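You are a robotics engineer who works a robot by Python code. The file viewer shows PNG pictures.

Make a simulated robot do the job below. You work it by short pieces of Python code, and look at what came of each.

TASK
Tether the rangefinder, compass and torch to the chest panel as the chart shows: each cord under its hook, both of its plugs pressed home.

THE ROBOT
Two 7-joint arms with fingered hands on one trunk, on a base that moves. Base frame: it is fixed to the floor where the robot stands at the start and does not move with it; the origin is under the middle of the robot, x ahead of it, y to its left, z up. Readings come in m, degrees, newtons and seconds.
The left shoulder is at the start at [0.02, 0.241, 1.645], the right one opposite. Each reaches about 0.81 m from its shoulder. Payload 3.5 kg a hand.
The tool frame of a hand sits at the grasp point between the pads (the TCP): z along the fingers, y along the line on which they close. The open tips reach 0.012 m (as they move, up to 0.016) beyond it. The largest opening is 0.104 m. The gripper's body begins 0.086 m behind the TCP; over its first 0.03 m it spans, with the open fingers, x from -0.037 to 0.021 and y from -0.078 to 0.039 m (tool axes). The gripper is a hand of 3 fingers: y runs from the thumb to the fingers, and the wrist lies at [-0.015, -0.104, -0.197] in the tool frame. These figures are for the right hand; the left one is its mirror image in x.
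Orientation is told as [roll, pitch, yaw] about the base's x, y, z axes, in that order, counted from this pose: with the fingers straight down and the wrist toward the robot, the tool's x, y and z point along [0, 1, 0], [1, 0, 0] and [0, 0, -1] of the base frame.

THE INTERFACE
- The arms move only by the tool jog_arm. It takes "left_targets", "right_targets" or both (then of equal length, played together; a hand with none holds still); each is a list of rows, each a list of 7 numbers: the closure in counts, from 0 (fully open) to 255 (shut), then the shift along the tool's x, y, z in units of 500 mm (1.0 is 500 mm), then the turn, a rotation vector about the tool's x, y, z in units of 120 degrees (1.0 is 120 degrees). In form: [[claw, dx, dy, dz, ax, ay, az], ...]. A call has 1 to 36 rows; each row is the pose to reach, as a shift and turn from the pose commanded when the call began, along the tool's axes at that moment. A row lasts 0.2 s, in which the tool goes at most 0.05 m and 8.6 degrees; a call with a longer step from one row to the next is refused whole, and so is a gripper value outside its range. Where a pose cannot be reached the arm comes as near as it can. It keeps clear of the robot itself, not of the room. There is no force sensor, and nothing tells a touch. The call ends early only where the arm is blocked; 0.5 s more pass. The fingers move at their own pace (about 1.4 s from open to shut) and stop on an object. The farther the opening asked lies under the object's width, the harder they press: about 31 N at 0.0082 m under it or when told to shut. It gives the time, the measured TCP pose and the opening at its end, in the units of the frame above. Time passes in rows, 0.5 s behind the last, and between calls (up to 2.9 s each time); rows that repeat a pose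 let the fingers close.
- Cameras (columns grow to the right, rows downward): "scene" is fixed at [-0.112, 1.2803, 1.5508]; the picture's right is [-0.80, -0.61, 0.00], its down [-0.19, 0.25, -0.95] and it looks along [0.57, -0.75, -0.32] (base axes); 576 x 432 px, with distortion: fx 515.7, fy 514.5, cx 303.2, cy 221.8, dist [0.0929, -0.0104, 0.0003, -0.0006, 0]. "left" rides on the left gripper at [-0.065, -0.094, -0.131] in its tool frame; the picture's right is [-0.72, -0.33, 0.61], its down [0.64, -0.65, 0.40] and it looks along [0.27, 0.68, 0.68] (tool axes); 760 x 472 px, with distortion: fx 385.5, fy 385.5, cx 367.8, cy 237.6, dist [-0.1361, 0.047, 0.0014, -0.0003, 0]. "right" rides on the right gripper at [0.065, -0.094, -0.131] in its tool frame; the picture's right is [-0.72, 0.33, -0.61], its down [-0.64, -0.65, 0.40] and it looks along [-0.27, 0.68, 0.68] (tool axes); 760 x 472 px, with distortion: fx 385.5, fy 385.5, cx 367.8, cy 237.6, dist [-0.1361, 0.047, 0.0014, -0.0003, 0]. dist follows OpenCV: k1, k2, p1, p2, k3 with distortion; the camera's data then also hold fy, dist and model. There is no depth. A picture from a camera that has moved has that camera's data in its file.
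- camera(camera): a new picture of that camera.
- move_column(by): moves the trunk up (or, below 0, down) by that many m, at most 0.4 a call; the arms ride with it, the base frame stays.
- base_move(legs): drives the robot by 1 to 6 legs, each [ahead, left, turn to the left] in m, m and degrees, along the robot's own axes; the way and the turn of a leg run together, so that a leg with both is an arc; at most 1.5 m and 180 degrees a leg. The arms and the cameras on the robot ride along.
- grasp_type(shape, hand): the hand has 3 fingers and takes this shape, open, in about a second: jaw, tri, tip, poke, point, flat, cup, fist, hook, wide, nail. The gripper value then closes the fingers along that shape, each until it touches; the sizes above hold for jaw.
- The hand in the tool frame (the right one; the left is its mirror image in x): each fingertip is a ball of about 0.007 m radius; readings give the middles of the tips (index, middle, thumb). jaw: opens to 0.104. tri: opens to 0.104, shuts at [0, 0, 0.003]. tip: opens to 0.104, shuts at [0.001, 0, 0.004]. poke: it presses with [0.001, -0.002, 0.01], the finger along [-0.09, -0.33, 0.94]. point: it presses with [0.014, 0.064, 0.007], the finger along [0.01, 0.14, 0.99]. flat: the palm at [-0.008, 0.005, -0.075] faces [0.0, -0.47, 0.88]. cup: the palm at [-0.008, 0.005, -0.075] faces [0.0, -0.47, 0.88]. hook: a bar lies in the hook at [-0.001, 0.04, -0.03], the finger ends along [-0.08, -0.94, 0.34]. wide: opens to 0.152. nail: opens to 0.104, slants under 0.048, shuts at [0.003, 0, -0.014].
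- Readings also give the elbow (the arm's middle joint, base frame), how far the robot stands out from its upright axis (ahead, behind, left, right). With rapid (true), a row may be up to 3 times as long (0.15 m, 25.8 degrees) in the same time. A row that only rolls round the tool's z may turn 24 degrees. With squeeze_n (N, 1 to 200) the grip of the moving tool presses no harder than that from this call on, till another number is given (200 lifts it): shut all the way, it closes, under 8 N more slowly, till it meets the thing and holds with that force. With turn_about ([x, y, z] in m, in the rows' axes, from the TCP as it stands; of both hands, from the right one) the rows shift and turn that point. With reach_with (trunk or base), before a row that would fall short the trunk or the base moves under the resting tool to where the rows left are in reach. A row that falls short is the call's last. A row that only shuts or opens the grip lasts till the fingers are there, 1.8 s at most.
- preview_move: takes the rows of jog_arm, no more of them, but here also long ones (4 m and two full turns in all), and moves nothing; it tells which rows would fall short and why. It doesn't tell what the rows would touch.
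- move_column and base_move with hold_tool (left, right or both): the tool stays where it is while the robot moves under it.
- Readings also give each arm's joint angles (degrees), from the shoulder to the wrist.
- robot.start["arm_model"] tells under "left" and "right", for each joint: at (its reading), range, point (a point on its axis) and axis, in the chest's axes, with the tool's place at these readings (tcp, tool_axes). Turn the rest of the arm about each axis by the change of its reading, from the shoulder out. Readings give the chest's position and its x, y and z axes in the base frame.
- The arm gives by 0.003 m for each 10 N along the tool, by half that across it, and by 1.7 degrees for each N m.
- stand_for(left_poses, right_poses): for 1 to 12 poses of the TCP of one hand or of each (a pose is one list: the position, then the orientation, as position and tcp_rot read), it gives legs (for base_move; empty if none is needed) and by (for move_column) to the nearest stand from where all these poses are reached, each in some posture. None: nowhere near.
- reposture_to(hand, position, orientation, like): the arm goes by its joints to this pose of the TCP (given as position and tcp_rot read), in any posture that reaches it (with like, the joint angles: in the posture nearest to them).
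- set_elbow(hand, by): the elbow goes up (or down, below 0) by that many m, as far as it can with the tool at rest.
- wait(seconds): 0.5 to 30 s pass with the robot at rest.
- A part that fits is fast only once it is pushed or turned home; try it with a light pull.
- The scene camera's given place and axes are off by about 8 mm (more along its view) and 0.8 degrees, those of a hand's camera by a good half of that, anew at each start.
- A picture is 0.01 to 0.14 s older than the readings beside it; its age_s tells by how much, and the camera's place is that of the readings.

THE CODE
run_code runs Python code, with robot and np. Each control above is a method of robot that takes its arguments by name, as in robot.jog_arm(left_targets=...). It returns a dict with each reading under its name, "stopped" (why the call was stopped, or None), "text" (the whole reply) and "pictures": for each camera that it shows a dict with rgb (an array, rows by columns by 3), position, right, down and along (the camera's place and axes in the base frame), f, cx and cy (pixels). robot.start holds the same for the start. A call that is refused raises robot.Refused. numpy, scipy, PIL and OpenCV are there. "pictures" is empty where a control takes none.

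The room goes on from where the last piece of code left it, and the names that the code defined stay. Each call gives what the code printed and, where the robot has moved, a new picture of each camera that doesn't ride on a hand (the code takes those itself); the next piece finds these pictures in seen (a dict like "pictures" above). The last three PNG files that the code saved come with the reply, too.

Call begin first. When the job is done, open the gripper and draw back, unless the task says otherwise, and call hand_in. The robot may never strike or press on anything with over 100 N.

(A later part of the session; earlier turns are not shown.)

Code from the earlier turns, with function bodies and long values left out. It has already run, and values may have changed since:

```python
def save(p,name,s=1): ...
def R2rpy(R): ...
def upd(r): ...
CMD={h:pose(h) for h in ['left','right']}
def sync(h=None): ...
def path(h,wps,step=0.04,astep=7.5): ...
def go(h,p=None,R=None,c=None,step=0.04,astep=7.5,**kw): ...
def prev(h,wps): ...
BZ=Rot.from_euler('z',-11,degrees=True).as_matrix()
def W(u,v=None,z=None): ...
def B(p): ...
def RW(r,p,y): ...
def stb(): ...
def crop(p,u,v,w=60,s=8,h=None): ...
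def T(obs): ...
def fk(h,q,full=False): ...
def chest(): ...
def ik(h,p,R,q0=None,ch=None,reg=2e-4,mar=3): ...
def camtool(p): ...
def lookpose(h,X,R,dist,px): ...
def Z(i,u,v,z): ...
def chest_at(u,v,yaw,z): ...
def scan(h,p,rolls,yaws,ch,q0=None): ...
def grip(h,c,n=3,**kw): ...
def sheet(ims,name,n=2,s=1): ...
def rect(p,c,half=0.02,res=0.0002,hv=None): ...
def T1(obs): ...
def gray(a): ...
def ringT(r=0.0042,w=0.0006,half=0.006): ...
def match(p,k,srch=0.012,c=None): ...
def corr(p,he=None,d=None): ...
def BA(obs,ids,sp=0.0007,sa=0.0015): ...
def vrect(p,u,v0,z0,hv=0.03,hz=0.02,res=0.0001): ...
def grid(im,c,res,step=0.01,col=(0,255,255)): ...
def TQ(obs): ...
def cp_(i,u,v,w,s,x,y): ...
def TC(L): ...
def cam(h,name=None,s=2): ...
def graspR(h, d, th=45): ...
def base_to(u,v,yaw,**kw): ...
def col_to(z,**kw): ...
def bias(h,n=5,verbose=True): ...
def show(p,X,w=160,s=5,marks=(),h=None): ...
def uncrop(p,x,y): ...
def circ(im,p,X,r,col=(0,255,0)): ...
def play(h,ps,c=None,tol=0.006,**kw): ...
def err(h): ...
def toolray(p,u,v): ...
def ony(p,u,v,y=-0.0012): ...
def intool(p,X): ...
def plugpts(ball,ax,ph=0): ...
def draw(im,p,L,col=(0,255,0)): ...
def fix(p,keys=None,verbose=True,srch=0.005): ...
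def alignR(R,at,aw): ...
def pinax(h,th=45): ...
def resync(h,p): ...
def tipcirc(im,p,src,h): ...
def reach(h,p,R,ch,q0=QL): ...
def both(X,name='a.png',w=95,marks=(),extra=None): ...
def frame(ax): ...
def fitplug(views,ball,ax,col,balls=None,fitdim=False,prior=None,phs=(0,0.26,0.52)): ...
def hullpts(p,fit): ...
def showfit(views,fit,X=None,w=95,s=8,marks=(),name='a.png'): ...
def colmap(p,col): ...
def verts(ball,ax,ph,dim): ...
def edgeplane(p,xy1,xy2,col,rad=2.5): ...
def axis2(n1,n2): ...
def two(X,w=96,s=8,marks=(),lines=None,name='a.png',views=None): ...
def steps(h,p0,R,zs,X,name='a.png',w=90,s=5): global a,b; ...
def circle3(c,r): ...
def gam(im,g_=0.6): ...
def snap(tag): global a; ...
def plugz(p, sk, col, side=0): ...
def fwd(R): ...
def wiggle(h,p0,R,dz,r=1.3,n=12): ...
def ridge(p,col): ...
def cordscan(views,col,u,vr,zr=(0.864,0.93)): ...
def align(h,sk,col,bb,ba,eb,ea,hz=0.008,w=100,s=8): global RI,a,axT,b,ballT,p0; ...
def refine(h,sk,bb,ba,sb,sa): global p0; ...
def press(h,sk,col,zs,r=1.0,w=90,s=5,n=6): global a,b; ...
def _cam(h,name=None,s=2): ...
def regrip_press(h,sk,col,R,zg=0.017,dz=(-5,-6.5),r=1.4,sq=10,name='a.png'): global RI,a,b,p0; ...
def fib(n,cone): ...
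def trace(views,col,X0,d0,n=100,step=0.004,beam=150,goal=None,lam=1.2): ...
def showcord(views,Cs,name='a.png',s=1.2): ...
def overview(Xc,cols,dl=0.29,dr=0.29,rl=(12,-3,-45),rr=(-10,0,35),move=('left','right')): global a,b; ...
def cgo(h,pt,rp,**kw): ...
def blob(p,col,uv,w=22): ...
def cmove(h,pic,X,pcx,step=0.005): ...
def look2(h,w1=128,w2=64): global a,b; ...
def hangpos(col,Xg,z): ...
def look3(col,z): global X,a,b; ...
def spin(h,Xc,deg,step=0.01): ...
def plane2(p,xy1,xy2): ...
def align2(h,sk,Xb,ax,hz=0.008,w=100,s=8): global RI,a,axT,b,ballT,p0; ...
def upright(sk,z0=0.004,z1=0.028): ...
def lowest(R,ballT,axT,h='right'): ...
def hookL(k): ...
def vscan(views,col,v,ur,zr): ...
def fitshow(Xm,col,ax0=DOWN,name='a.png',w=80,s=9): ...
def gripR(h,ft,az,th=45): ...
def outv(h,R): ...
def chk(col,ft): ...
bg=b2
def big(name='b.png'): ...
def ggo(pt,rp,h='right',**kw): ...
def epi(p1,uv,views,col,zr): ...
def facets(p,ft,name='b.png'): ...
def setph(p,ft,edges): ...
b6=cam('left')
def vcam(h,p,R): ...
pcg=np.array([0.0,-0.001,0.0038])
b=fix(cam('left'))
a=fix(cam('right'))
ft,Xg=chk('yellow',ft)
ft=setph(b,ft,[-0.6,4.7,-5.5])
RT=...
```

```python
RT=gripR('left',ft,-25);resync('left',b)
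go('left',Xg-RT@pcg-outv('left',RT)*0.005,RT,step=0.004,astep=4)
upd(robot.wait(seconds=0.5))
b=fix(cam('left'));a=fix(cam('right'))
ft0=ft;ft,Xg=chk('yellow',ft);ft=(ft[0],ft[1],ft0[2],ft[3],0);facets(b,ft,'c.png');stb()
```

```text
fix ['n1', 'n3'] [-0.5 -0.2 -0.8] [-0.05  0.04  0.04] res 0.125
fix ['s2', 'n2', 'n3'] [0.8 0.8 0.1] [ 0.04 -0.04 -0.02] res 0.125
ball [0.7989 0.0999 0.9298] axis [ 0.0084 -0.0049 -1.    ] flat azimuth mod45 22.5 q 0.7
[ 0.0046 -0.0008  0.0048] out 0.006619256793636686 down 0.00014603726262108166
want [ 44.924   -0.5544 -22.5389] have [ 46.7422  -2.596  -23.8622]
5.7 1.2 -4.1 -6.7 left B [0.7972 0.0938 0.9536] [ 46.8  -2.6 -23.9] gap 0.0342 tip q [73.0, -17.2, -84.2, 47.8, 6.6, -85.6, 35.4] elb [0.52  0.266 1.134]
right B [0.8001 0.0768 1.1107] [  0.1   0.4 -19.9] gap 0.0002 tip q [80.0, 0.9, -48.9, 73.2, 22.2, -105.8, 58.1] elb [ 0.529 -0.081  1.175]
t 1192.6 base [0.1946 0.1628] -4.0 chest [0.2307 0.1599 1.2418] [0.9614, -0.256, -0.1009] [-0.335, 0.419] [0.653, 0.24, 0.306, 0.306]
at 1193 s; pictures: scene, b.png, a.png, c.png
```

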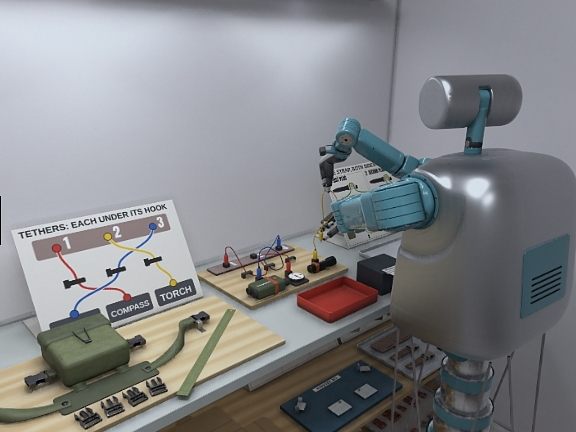

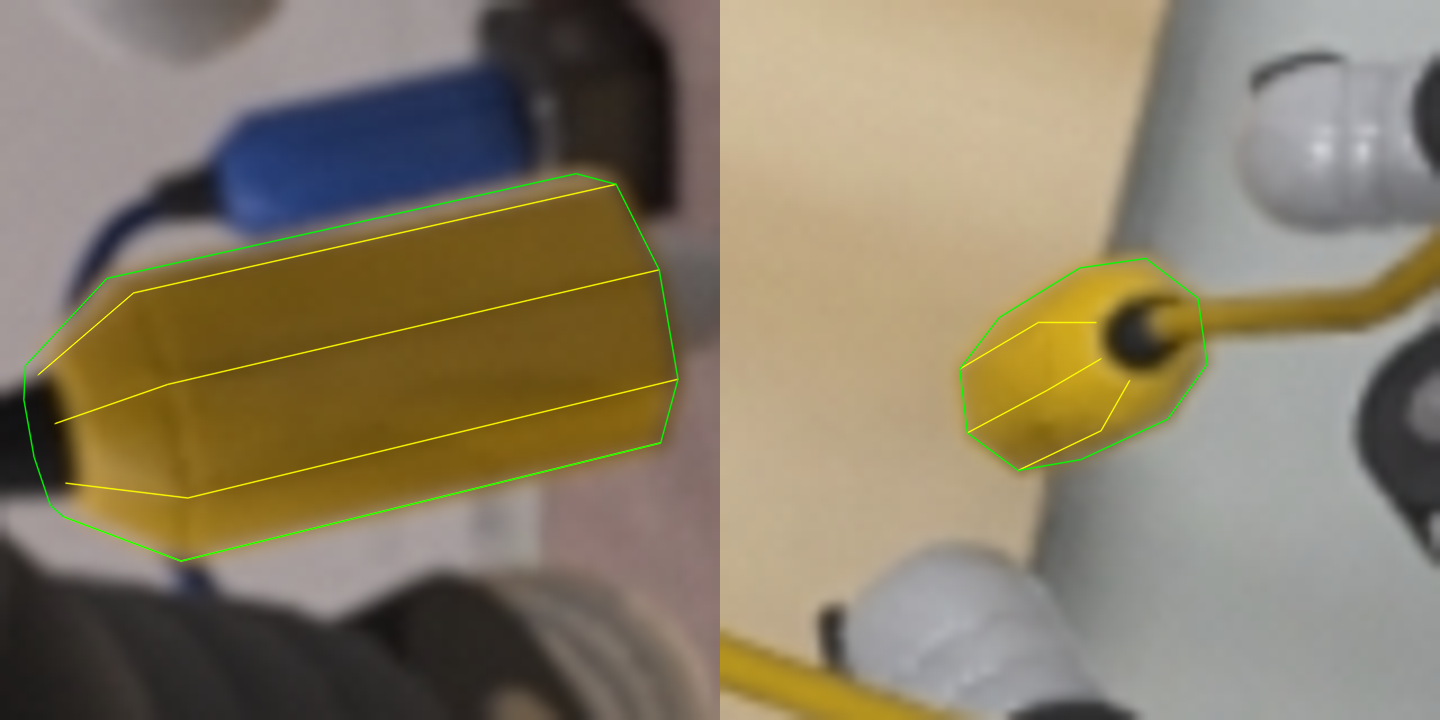

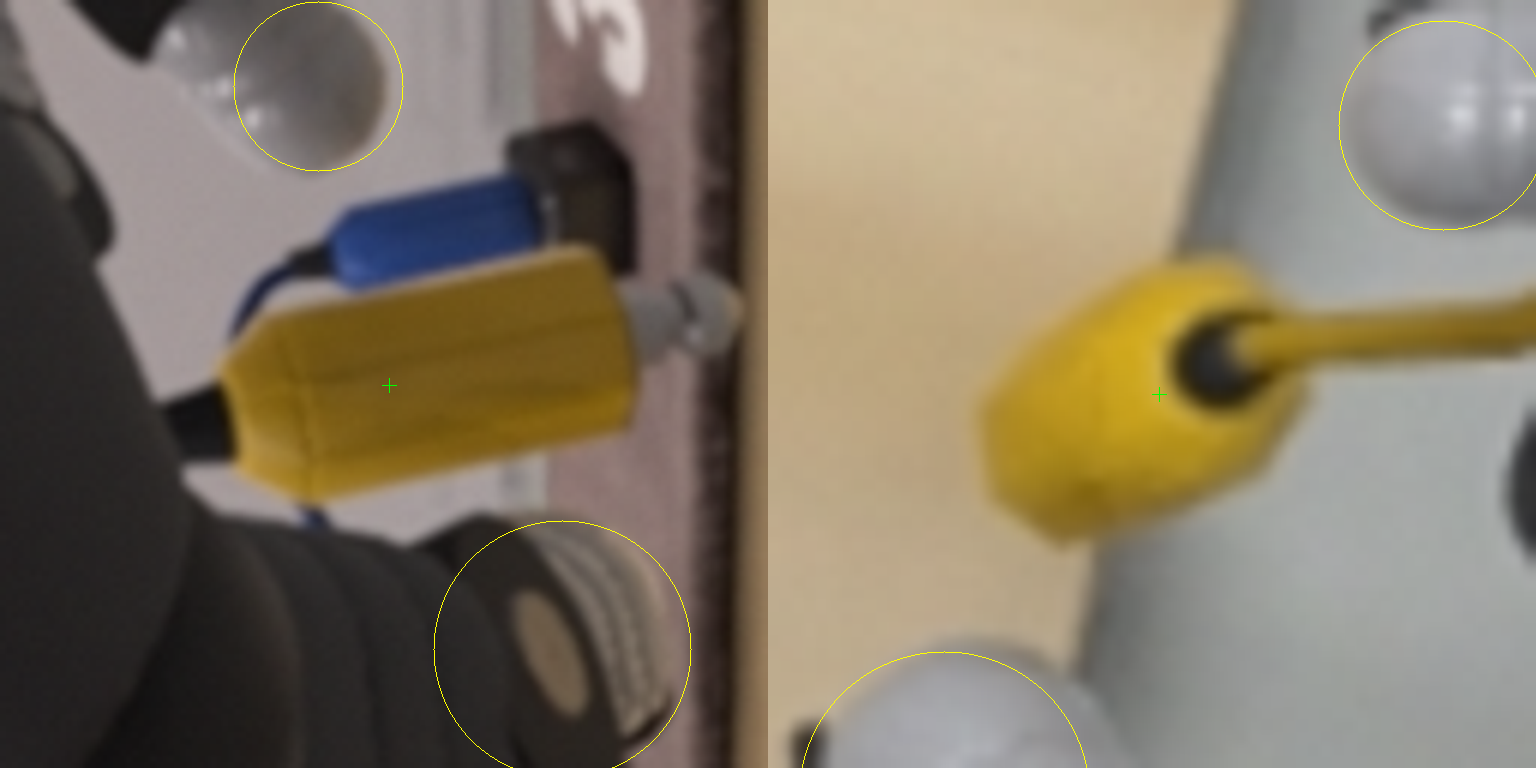

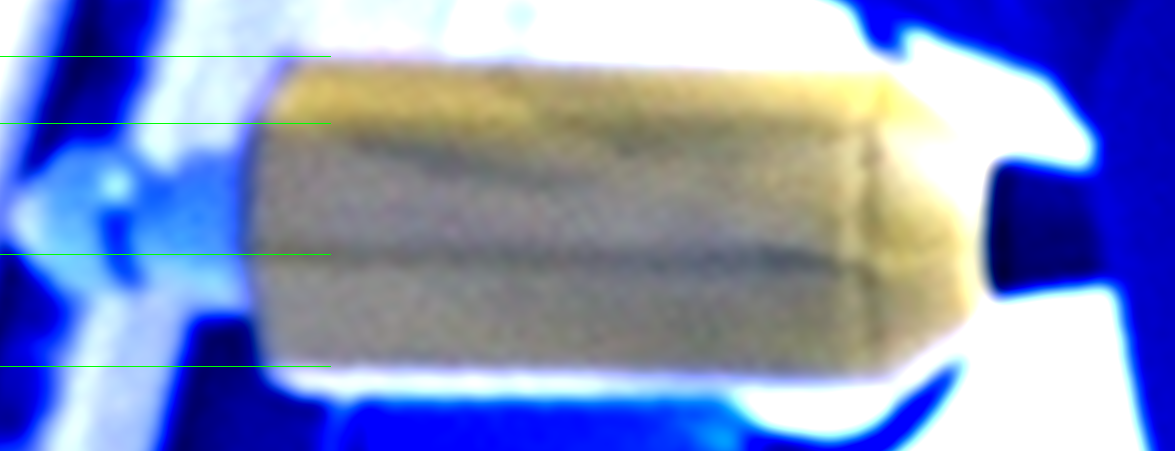

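```python
pcg=np.array([0.0002,-0.001,0.0038])
print(cmove('left',b,Xg,pcg,step=0.002))
grip('left',192,3)
b=fix(cam('left'));a=fix(cam('right'))
ft,Xg=chk('yellow',ft)
```

```text
[1.6248 3.3458 2.5223]
left gap 0.0231 [[-0.0012, 0.02, 0.0038], [0.0092, -0.0042, -0.046], [-0.0003, -0.0206, 0.0031]]
fix ['n1', 'n3'] [ 0.2 -1.9  0.5] [-0.01 -0.01  0.02] res 0.175
fix ['s2', 'n2', 'n3'] [0.8 0.8 0.1] [ 0.04 -0.04 -0.02] res 0.125
ball [0.7994 0.1002 0.9298] axis [ 0.0233  0.0059 -0.9997] flat azimuth mod45 25.3 q 0.7
[ 0.     -0.0007  0.0063] out 0.004436430100476552 down 0.004430971728556144
want [ 45.7675  -1.1424 -19.7014] have [ 46.7951  -2.6159 -23.8791]
at 1195 s; pictures: scene, b.png, a.png
```

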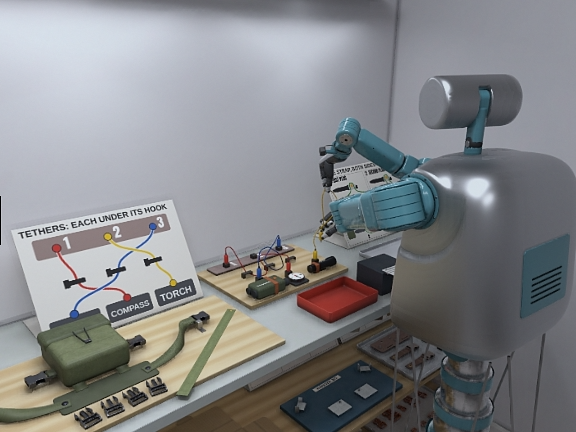

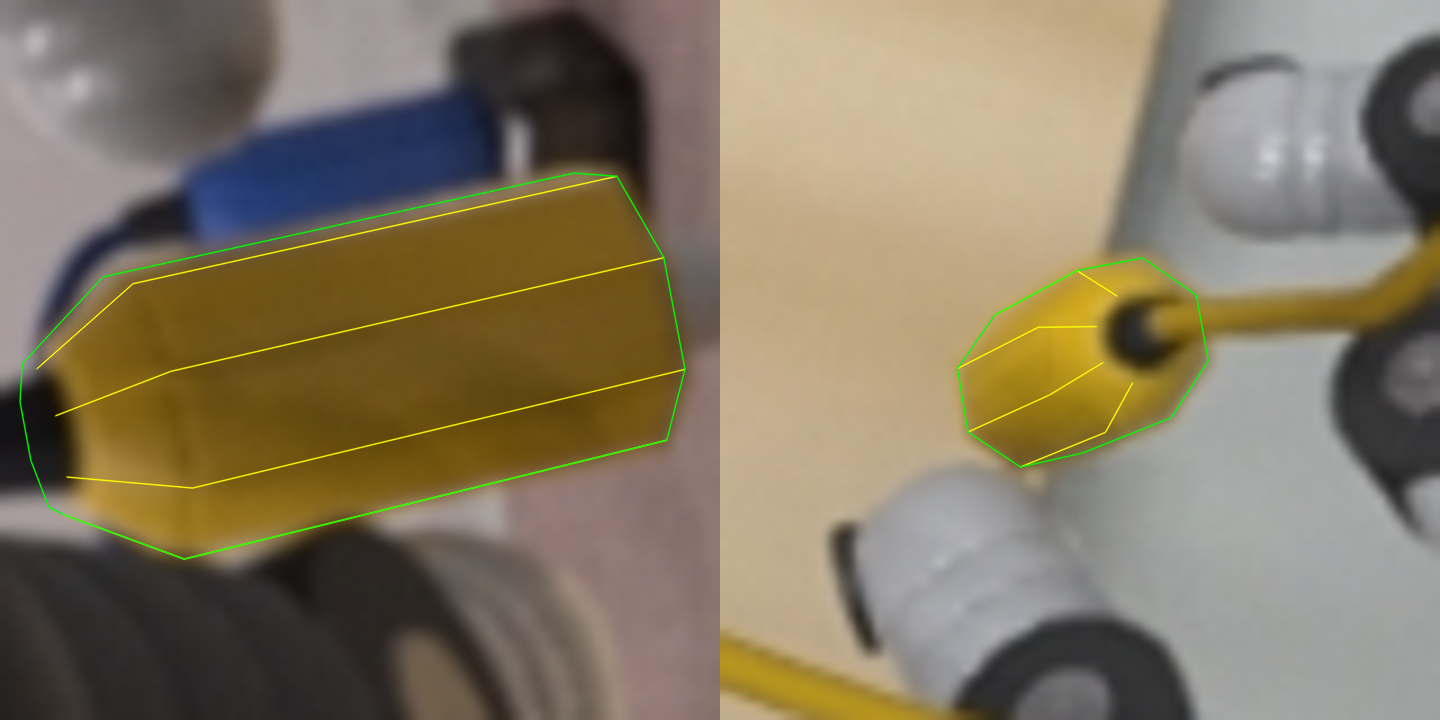

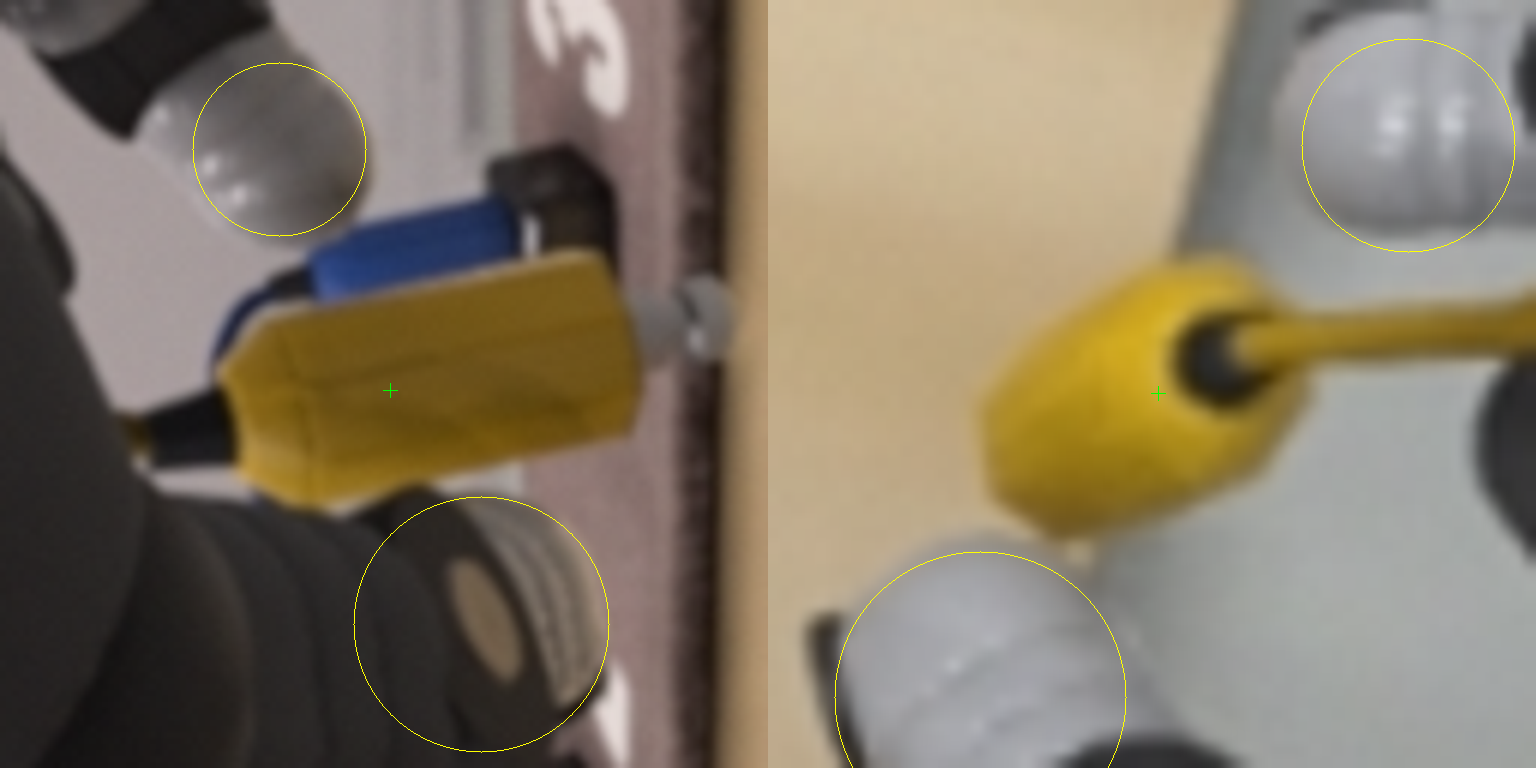

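```python
go('left',CMD['left'][0]+outv('left',RT)*0.0011+[0,0,-0.001],None);upd(robot.wait(seconds=0.5))
b=fix(cam('left'));t=intool(b,Xg);print(t,'out',(t[0]+t[2])*0.707,'down',(t[2]-t[0])*0.707)
grip('left',208,3);b1=cam('left')
grip('left',255,6,squeeze_n=4);b2=cam('left');a=fix(cam('right'))
ims=[np.array(crop(p,400,312,110,3)[0]) for p in (b,b1,b2,b6,bg)]
save(np.hstack(ims),'a.png');save(show(a,Xg,100,7),'b.png')
```

```text
fix ['n1', 'n3'] [ 0.   0.1 -0.2] [ 0.01  0.   -0.02] res 0.05
[-0.0011 -0.0009  0.0047] out 0.002540652463044069 down 0.004056789736898438
left gap 0.0174 [[0.0003, 0.016, 0.0045], [0.0092, -0.0042, -0.046], [0.0002, -0.0164, 0.0034]]
left gap 0.0018 [[0.0003, 0.0106, 0.0052], [0.0089, -0.0039, -0.055], [0.0002, -0.0124, 0.004]]
fix ['s2', 'n2', 'n3'] [0.8 0.8 0.1] [ 0.04 -0.04 -0.02] res 0.125
at 1199 s; pictures: scene, a.png, b.png
```

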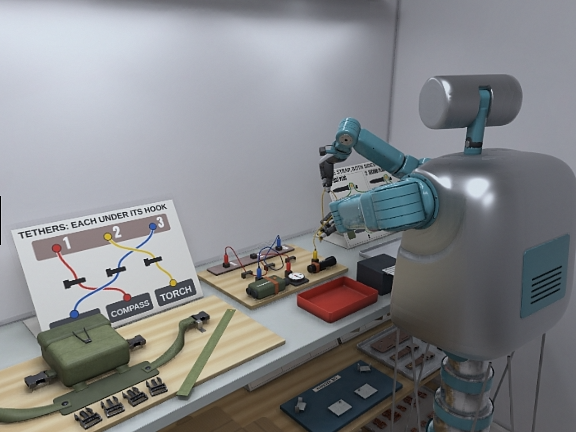

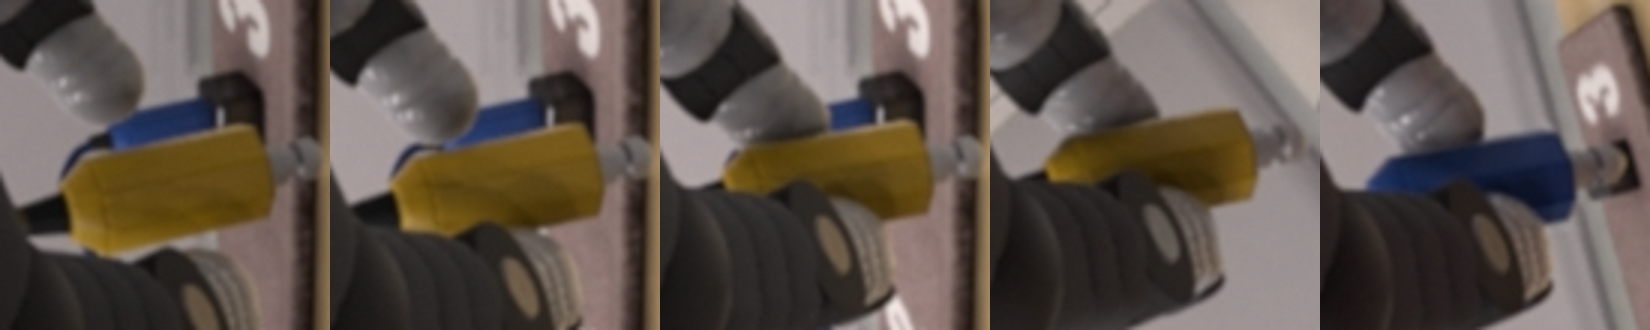

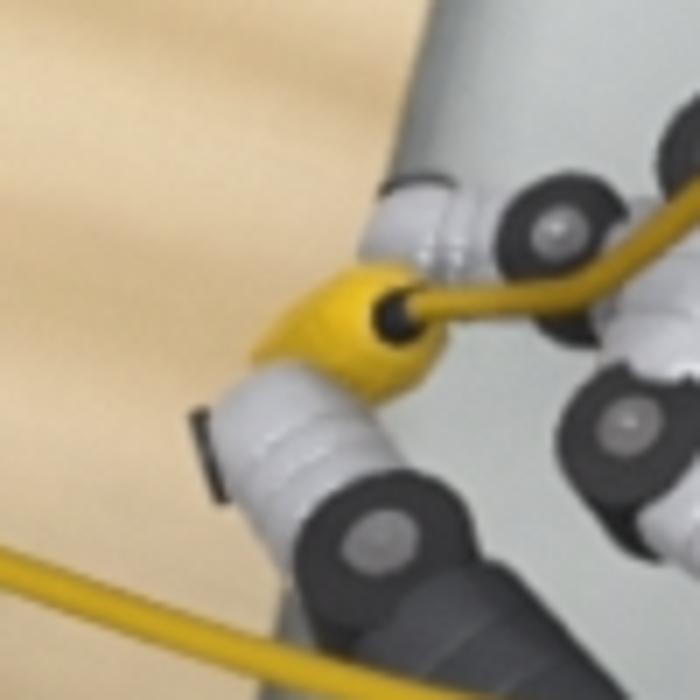

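```python
grip('left',255,5,squeeze_n=8);b3=cam('left');upd(robot.wait(seconds=1.5))
grip('left',255,5,squeeze_n=10);b5=cam('left');upd(robot.wait(seconds=2));b7=cam('left');a=fix(cam('right'));b=fix(cam('left'))
ims=[np.array(crop(p,400,312,110,3)[0]) for p in (b2,b3,b5,b7,b6)]
save(np.hstack(ims),'a.png');save(np.hstack([b['rgb'],a['rgb']]),'c.png');stb()
```

```text
left gap 0.0019 [[-0.001, 0.0098, 0.0046], [0.0092, -0.0029, -0.0583], [0.0002, -0.0124, 0.004]]
left gap 0.0018 [[0.0003, 0.0104, 0.0055], [0.0091, -0.0021, -0.0598], [-0.0003, -0.0116, 0.0029]]
fix ['s2', 'n2', 'n3'] [0.8 0.8 0.1] [ 0.04 -0.04 -0.02] res 0.125
fix ['n1', 'n2', 'n3'] [ 0.2  0.2 -0.3] [ 0.02  0.   -0.01] res 0.5
left B [0.7984 0.0971 0.9571] [ 46.8  -2.6 -23.9] gap 0.0018 tip q [73.2, -16.3, -84.0, 49.0, 6.6, -85.9, 35.1] elb [0.519 0.267 1.132]
right B [0.8002 0.0767 1.1108] [  0.1   0.4 -19.9] gap 0.0002 tip q [80.0, 0.9, -48.9, 73.2, 22.2, -105.8, 58.1] elb [ 0.529 -0.081  1.175]
t 1204.6 base [0.1946 0.1628] -4.0 chest [0.2307 0.1599 1.2418] [0.9614, -0.256, -0.1009] [-0.335, 0.419] [0.653, 0.24, 0.306, 0.306]
at 1205 s; pictures: scene, a.png, c.png
```

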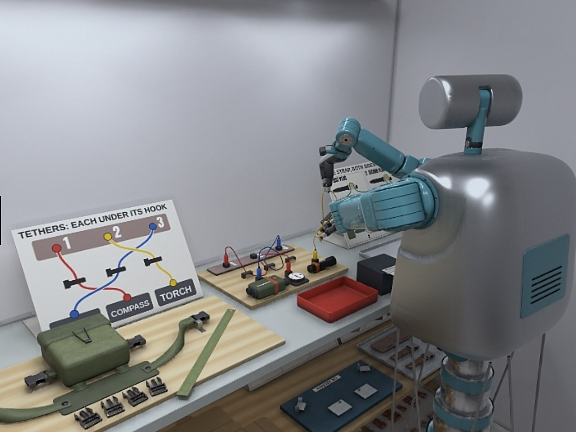

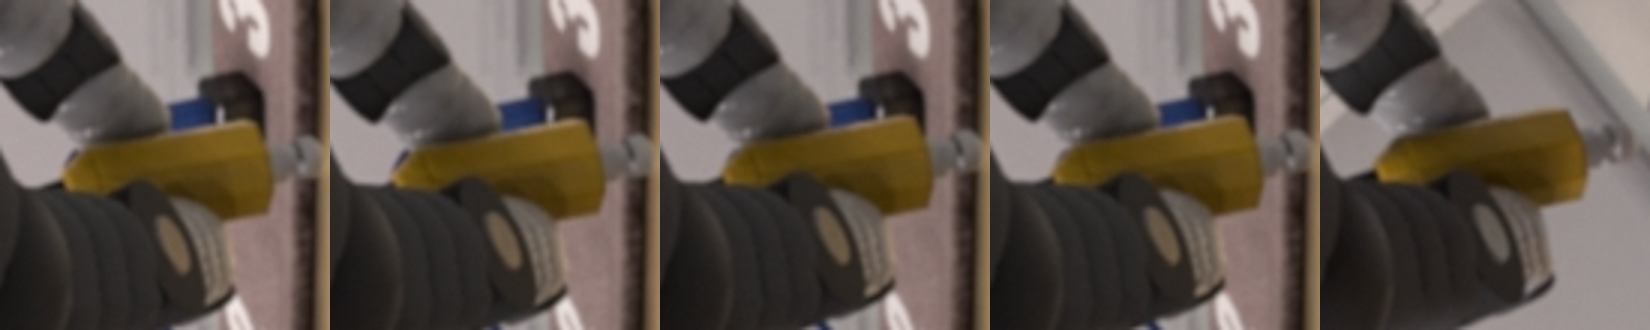

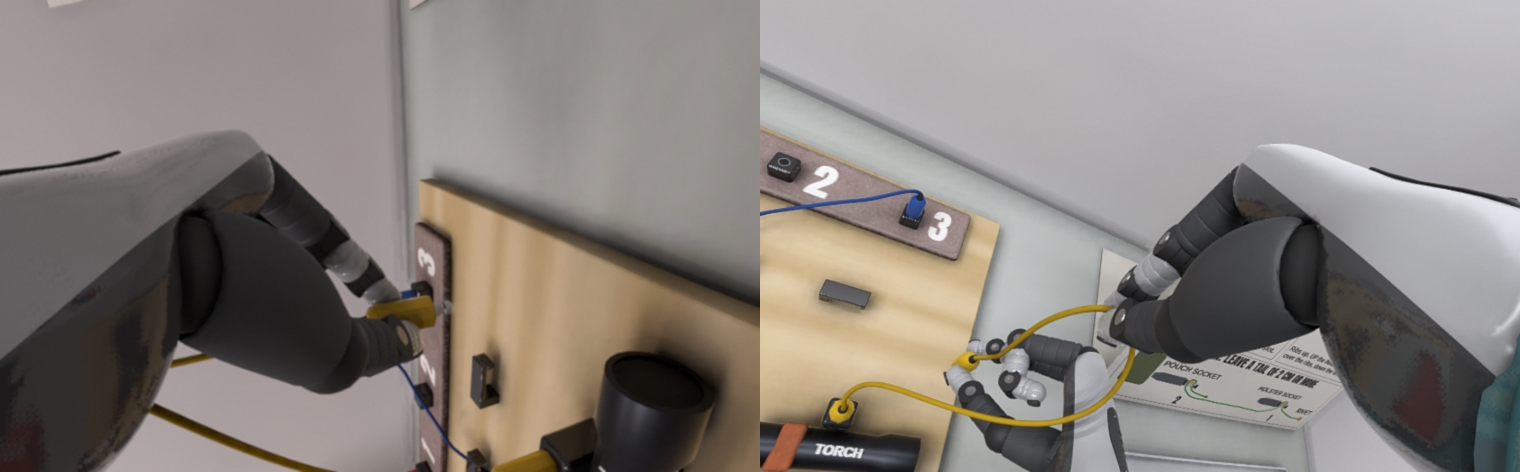

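```python
grip('left',255,2,squeeze_n=8)
sync();RL=RW(45,0,-32)
print(prev('left',[(W(0.84,0.10,0.985),RL),(W(0.91,0.13,0.995),RL)]))
print(prev('right',[(W(0.83,0.12,1.095),RW(0,0,-20)),(W(0.86,0.19,1.06),RW(0,0,-20))]))
ok=go('left',W(0.84,0.10,0.985),RL,step=0.01,astep=3)
ok=ok and go('right',W(0.83,0.125,1.10),RW(0,0,-20),step=0.01)
ok=ok and go('left',W(0.885,0.115,0.995),RL,step=0.01,astep=3)
ok=ok and go('right',W(0.855,0.165,1.08),RW(0,0,-20),step=0.01)
stb()
b=fix(cam('left'));a=fix(cam('right'));save(np.hstack([b['rgb'],a['rgb']]),'c.png')
```

```text
left gap 0.0016 [[-0.0009, 0.011, 0.0043], [0.0091, -0.0021, -0.0598], [-0.0012, -0.0122, 0.0041]]
left hand would fall short: row 2 (row 2: the arm would meet the other arm; short by 0.04 m and 0.0 degrees; the last pose is in reach with the trunk moved by -0.25 m; with reach_with the robot looks for a place from which the rows are in reach)
left fingertips at the last pose, as now bent (base frame): [[0.928, -0.05, 0.989], [0.893, -0.069, 1.042], [0.911, -0.035, 0.99]]
right hand would fall short: row 2 (row 2: joint 2 at its end (1 is at the shoulder); short by 0.021 m and 0.0 degrees; no clear posture reaches the last pose from here; it does with the base 0.1 m ahead and 0.0 to the left; it does with the tool turned by [26.0, -15.0, 0.0] degrees about the base axes; with reach_with the robot looks for a place from which the rows are in reach)
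right fingertips at the last pose, as now bent (base frame): [[0.884, 0.023, 1.056], [0.874, 0.016, 1.118], [0.875, 0.025, 1.056]]
left B [0.8849 0.1149 0.9948] [ 44.6  -0.3 -31.7] gap 0.0018 tip q [82.5, -19.4, -81.0, 26.0, 18.6, -62.6, 18.6] elb [0.526 0.253 1.178]
right B [0.854 0.164 1.08 ] [ -0.1   0.  -19.9] gap 0.0002 tip q [96.3, -23.4, -66.8, 17.9, 37.1, -76.7, 57.7] elb [0.511 0.045 1.25 ]
t 1211.5 base [0.1946 0.1629] -4.0 chest [0.2328 0.1604 1.2403] [0.9613, -0.256, -0.1014] [-0.335, 0.419] [0.719, 0.24, 0.308, 0.31]
fix ['n2', 'n3'] [-0.  -0.6 -1.3] [-0.03  0.02 -0.01] res 0.075
fix ['s2', 'n2', 'n3'] [-0.2 -0.6 -0.6] [-0.02  0.02 -0.01] res 0.15
at 1212 s; pictures: scene, c.png
```

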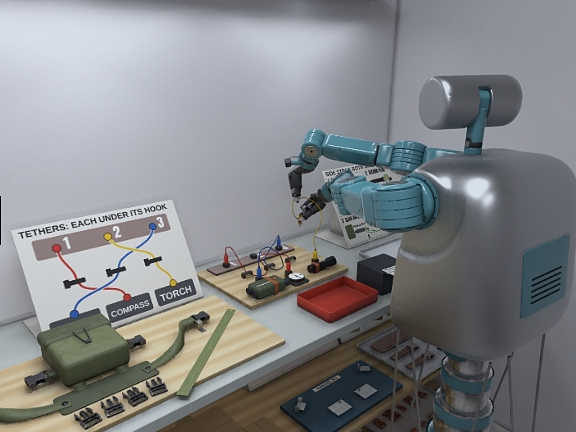

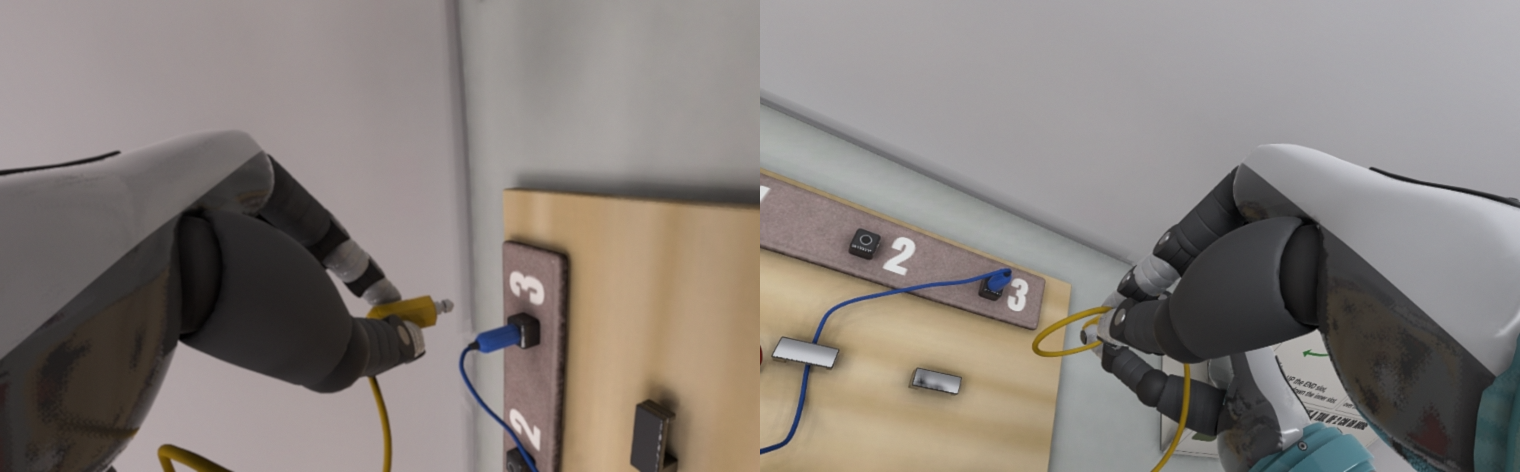

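```python
for p,rp in [((0.83,0.195,1.05),(0,0,-20)),((0.83,0.195,1.05),(10,-15,-20)),((0.83,0.195,1.05),(15,-20,-10)),((0.82,0.185,1.06),(0,-10,-20))]:
    print(p,rp,prev('right',[(W(*p),RW(*rp))]).split('\n')[0])
```

```text
(0.83, 0.195, 1.05) (0, 0, -20) every row is in reach
(0.83, 0.195, 1.05) (10, -15, -20) right hand would fall short: row 1 (row 1: the arm would meet the other arm; short by 0.016 m and 6.0 degrees; the last pose is in reach with the trunk moved by -0.05 m; with reach_with the robot looks for a place from which the rows are in reach)
(0.83, 0.195, 1.05) (15, -20, -10) right hand would fall short: row 2 (row 2: the arm would meet the other arm; short by 0.021 m and 12.0 degrees; the last pose is in reach with the trunk moved by -0.05 m; with reach_with the robot looks for a place from which the rows are in reach)
(0.82, 0.185, 1.06) (0, -10, -20) every row is in reach
at 1212 s; pictures: scene
```

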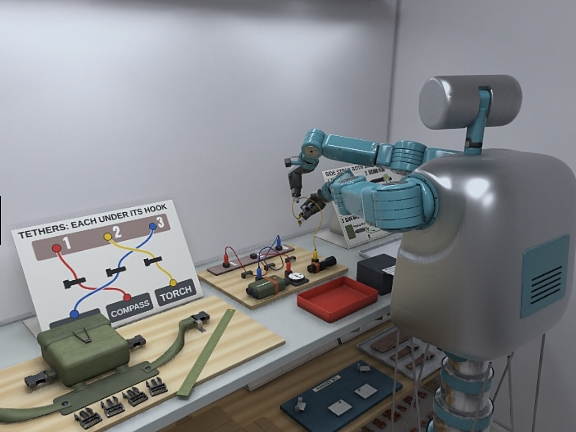

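```python
ok=go('right',W(0.83,0.19,1.058),RW(0,0,-20),step=0.008)
grip('right',170,4)
upd(robot.wait(seconds=1))
a1=fix(cam('right'))
go('right',W(0.80,0.14,1.15),RW(0,0,-15),step=0.015)
stb()
b=fix(cam('left'));a=fix(cam('right'));save(np.vstack([np.hstack([b['rgb'],a['rgb']]),np.hstack([a1['rgb'],a1['rgb']*0])]),'c.png')
```

```text
right gap 0.0348 [[0.0, 0.0248, 0.0046], [-0.0083, -0.0038, -0.0469], [-0.0006, -0.0263, 0.0029]]
fix ['s2', 'n1', 'n2', 'n3'] [-1.1  0.5 -0.1] [0.02 0.02 0.02] res 0.15
left B [0.8851 0.115  0.9946] [ 44.6  -0.3 -31.7] gap 0.0018 tip q [82.6, -19.4, -81.4, 25.9, 19.0, -62.4, 18.7] elb [0.532 0.253 1.179]
right B [0.7994 0.1411 1.1496] [  0.   -0.1 -15.1] gap 0.0348 tip q [106.5, -0.6, -84.5, 62.2, 61.3, -88.9, 72.3] elb [ 0.535 -0.069  1.298]
t 1218.0 base [0.1946 0.1628] -4.0 chest [0.2326 0.1602 1.24  ] [0.9613, -0.256, -0.1014] [-0.335, 0.42] [0.719, 0.24, 0.308, 0.294]
fix ['n2', 'n3'] [-0.3 -0.8 -0.9] [-0.02  0.02 -0.  ] res 0.05
fix ['s2', 'n1', 'n2', 'n3'] [0.4 0.6 0.7] [ 0.04 -0.05 -0.  ] res 0.1
at 1218 s; pictures: scene, c.png
```

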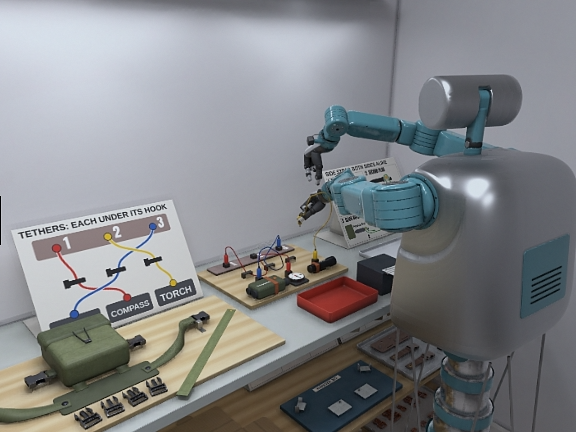

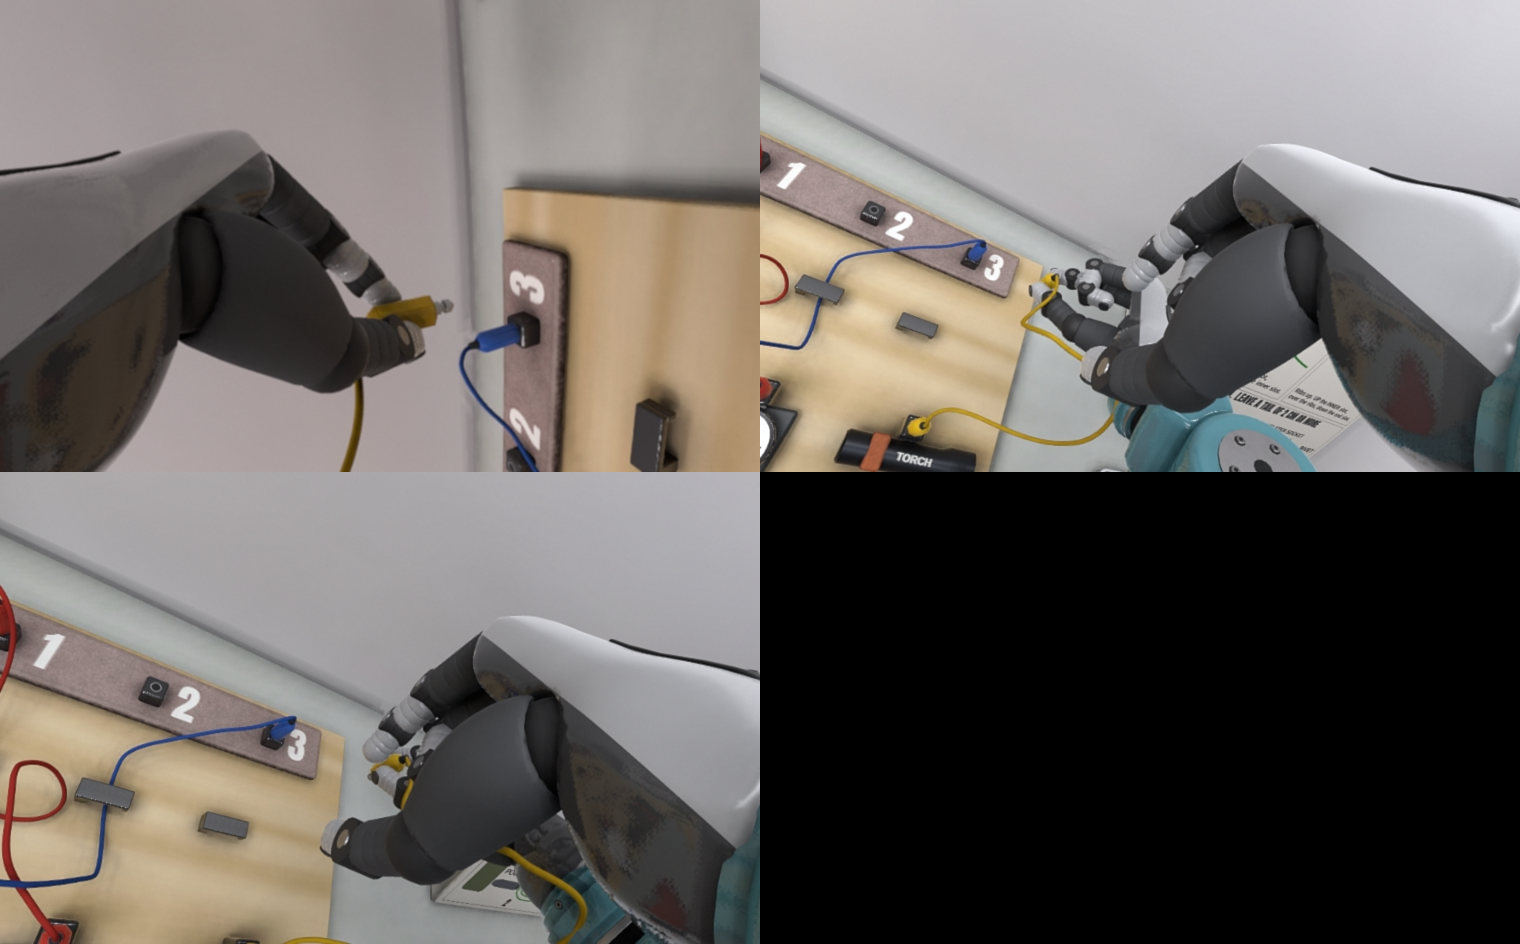

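```python
a1=a
go('right',W(0.80,0.06,1.17),RW(0,0,-5),step=0.02,c=255)
a=fix(cam('right'));sc=cam('scene')
save(np.hstack([a['rgb'],np.array(crop(sc,315,220,118,4)[0])]),'c.png')
```

```text
NOTE ['right hand out of reach, approached as far as the arm can: row 3 (row 3: the arm would meet the other arm; short by 0.003 m and 0.0 degrees)']
DEV right [-0.4 34.6 -9.1] 4.3
fix ['s2', 'n2', 'n3'] [ 0.1 -1.7 -0. ] [-0.06  0.02 -0.03] res 0.1
at 1219 s; pictures: scene, c.png
```

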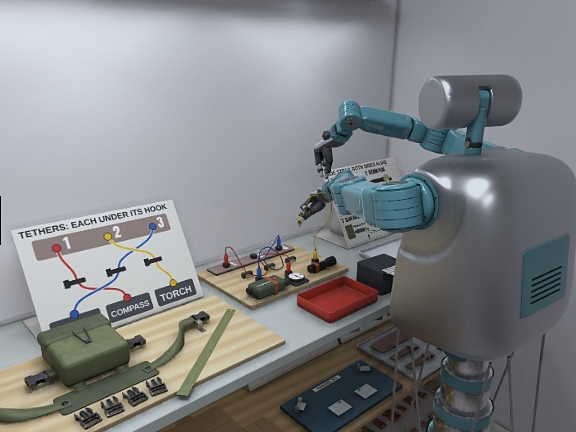

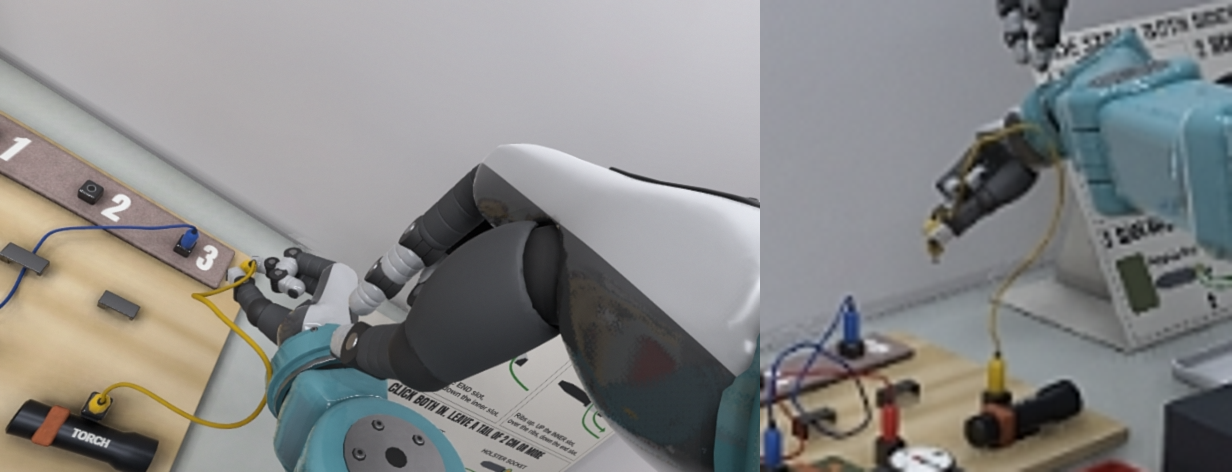

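```python
sync();stb()
for wps in [[(W(0.85,0.10,1.21),RW(-5,-15,10)),(W(0.88,-0.02,1.22),RW(-15,-18,40)),(W(0.87,-0.10,1.17),RW(-22,-18,60))],
            [(W(0.84,0.09,1.23),RW(0,-20,10)),(W(0.85,-0.05,1.26),RW(-15,-25,40)),(W(0.85,-0.12,1.18),RW(-22,-18,60))]]:
    print(prev('right',wps).split('\n')[0])
```

```text
left B [0.885  0.1151 0.9947] [ 44.6  -0.3 -31.7] gap 0.0018 tip q [82.6, -19.4, -81.4, 25.9, 19.0, -62.4, 18.7] elb [0.532 0.253 1.179]
right B [0.7996 0.0946 1.1609] [ 0.1 -0.4 -9.3] gap 0.0089 tip q [106.1, 9.2, -82.3, 70.9, 62.4, -87.1, 65.6] elb [ 0.529 -0.119  1.299]
t 1219.1 base [0.1946 0.1628] -4.0 chest [0.2324 0.1602 1.24  ] [0.9614, -0.256, -0.1012] [-0.335, 0.42] [0.719, 0.24, 0.308, 0.328]
every row is in reach
every row is in reach
at 1219 s; pictures: scene
```

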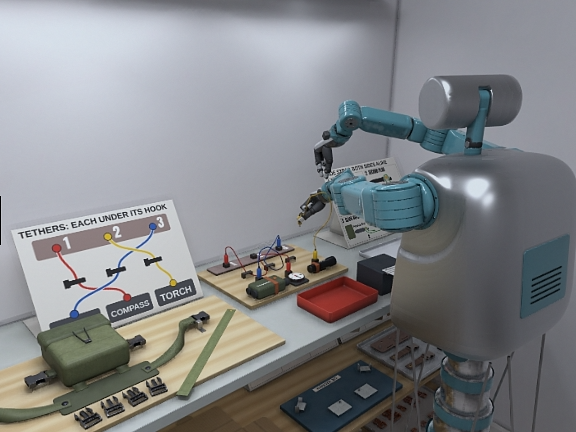

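```python
ok=play('right',path('right',[(W(0.84,0.09,1.23),RW(0,-20,10)),(W(0.84,-0.07,1.26),RW(-15,-15,50))],0.02,4))
stb()
a=fix(cam('right'));save(a['rgb'],'c.png')
RL=RW(45,0,-40)
for wps in [[(W(0.90,0.14,1.05),RL),(W(0.91,0.16,1.12),RL)],[(W(0.90,0.14,1.05),RL),(W(0.91,0.16,1.12),RL),(W(0.92,0.26,1.10),RL)]]:
    print(prev('left',wps).split('\n')[0])
```

```text
left B [0.8849 0.1146 0.9946] [ 44.6  -0.3 -31.7] gap 0.0018 tip q [82.4, -19.8, -81.5, 25.0, 19.0, -61.9, 18.6] elb [0.526 0.251 1.18 ]
right B [ 0.8383 -0.0702  1.2603] [-14.9 -14.8  50.1] gap 0.0 tip q [105.3, 34.9, -68.6, 65.1, 93.4, -64.3, -26.3] elb [ 0.481 -0.25   1.297]
t 1223.1 base [0.1946 0.1628] -4.0 chest [0.2308 0.1613 1.2414] [0.9615, -0.256, -0.1001] [-0.335, 0.42] [0.719, 0.24, 0.308, 0.463]
nofix ['n1']
every row is in reach
every row is in reach
at 1224 s; pictures: scene, c.png
```

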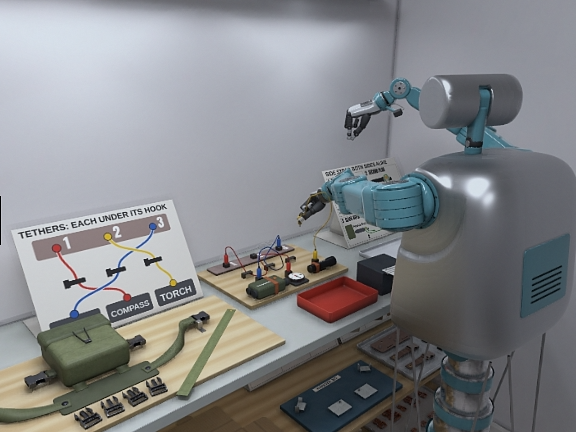

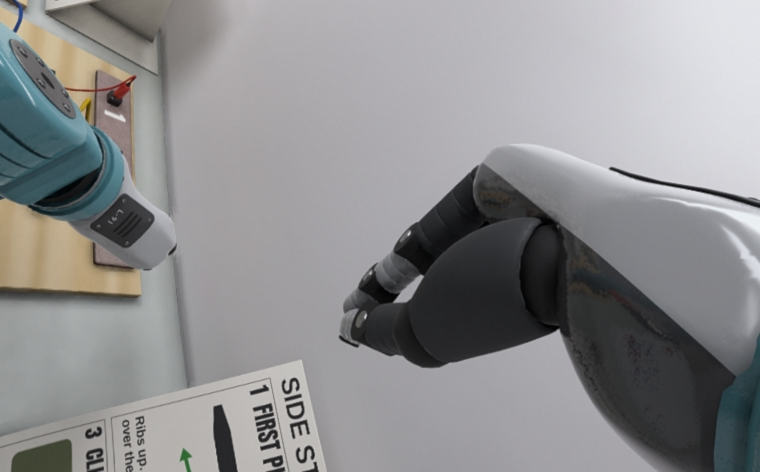

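```python
ok=play('left',path('left',[(W(0.895,0.125,1.05),RW(45,0,-35)),(W(0.91,0.15,1.12),RL)],0.012,3))
upd(robot.wait(seconds=0.5))
b=fix(cam('left'));a=fix(cam('right'));sc=cam('scene')
save(np.vstack([np.hstack([b['rgb'],a['rgb']]),np.hstack([np.array(crop(sc,305,205,190,4,160)[0]),np.array(crop(b,400,312,190,4,160)[0])])]),'c.png');stb()
```

```text
fix ['s2', 'n2', 'n3'] [ 1.1 -0.9 -0.3] [-0.02 -0.03 -0.09] res 0.2
fix ['s2', 'n1', 'n3'] [0.  1.1 0.5] [ 0.08 -0.03  0.04] res 0.125
left B [0.911  0.1519 1.1193] [ 45.2   0.  -39.8] gap 0.0018 tip q [95.6, -4.4, -80.8, 46.5, 34.5, -68.1, 6.0] elb [0.563 0.328 1.241]
right B [ 0.8409 -0.0711  1.2603] [-14.8 -14.9  49.8] gap 0.0 tip q [105.8, 34.7, -68.6, 65.0, 93.3, -64.6, -25.9] elb [ 0.484 -0.247  1.293]
t 1229.5 base [0.1946 0.1628] -4.0 chest [0.2322 0.1598 1.2398] [0.9613, -0.256, -0.102] [-0.335, 0.42] [0.739, 0.24, 0.297, 0.462]
at 1230 s; pictures: scene, c.png
```

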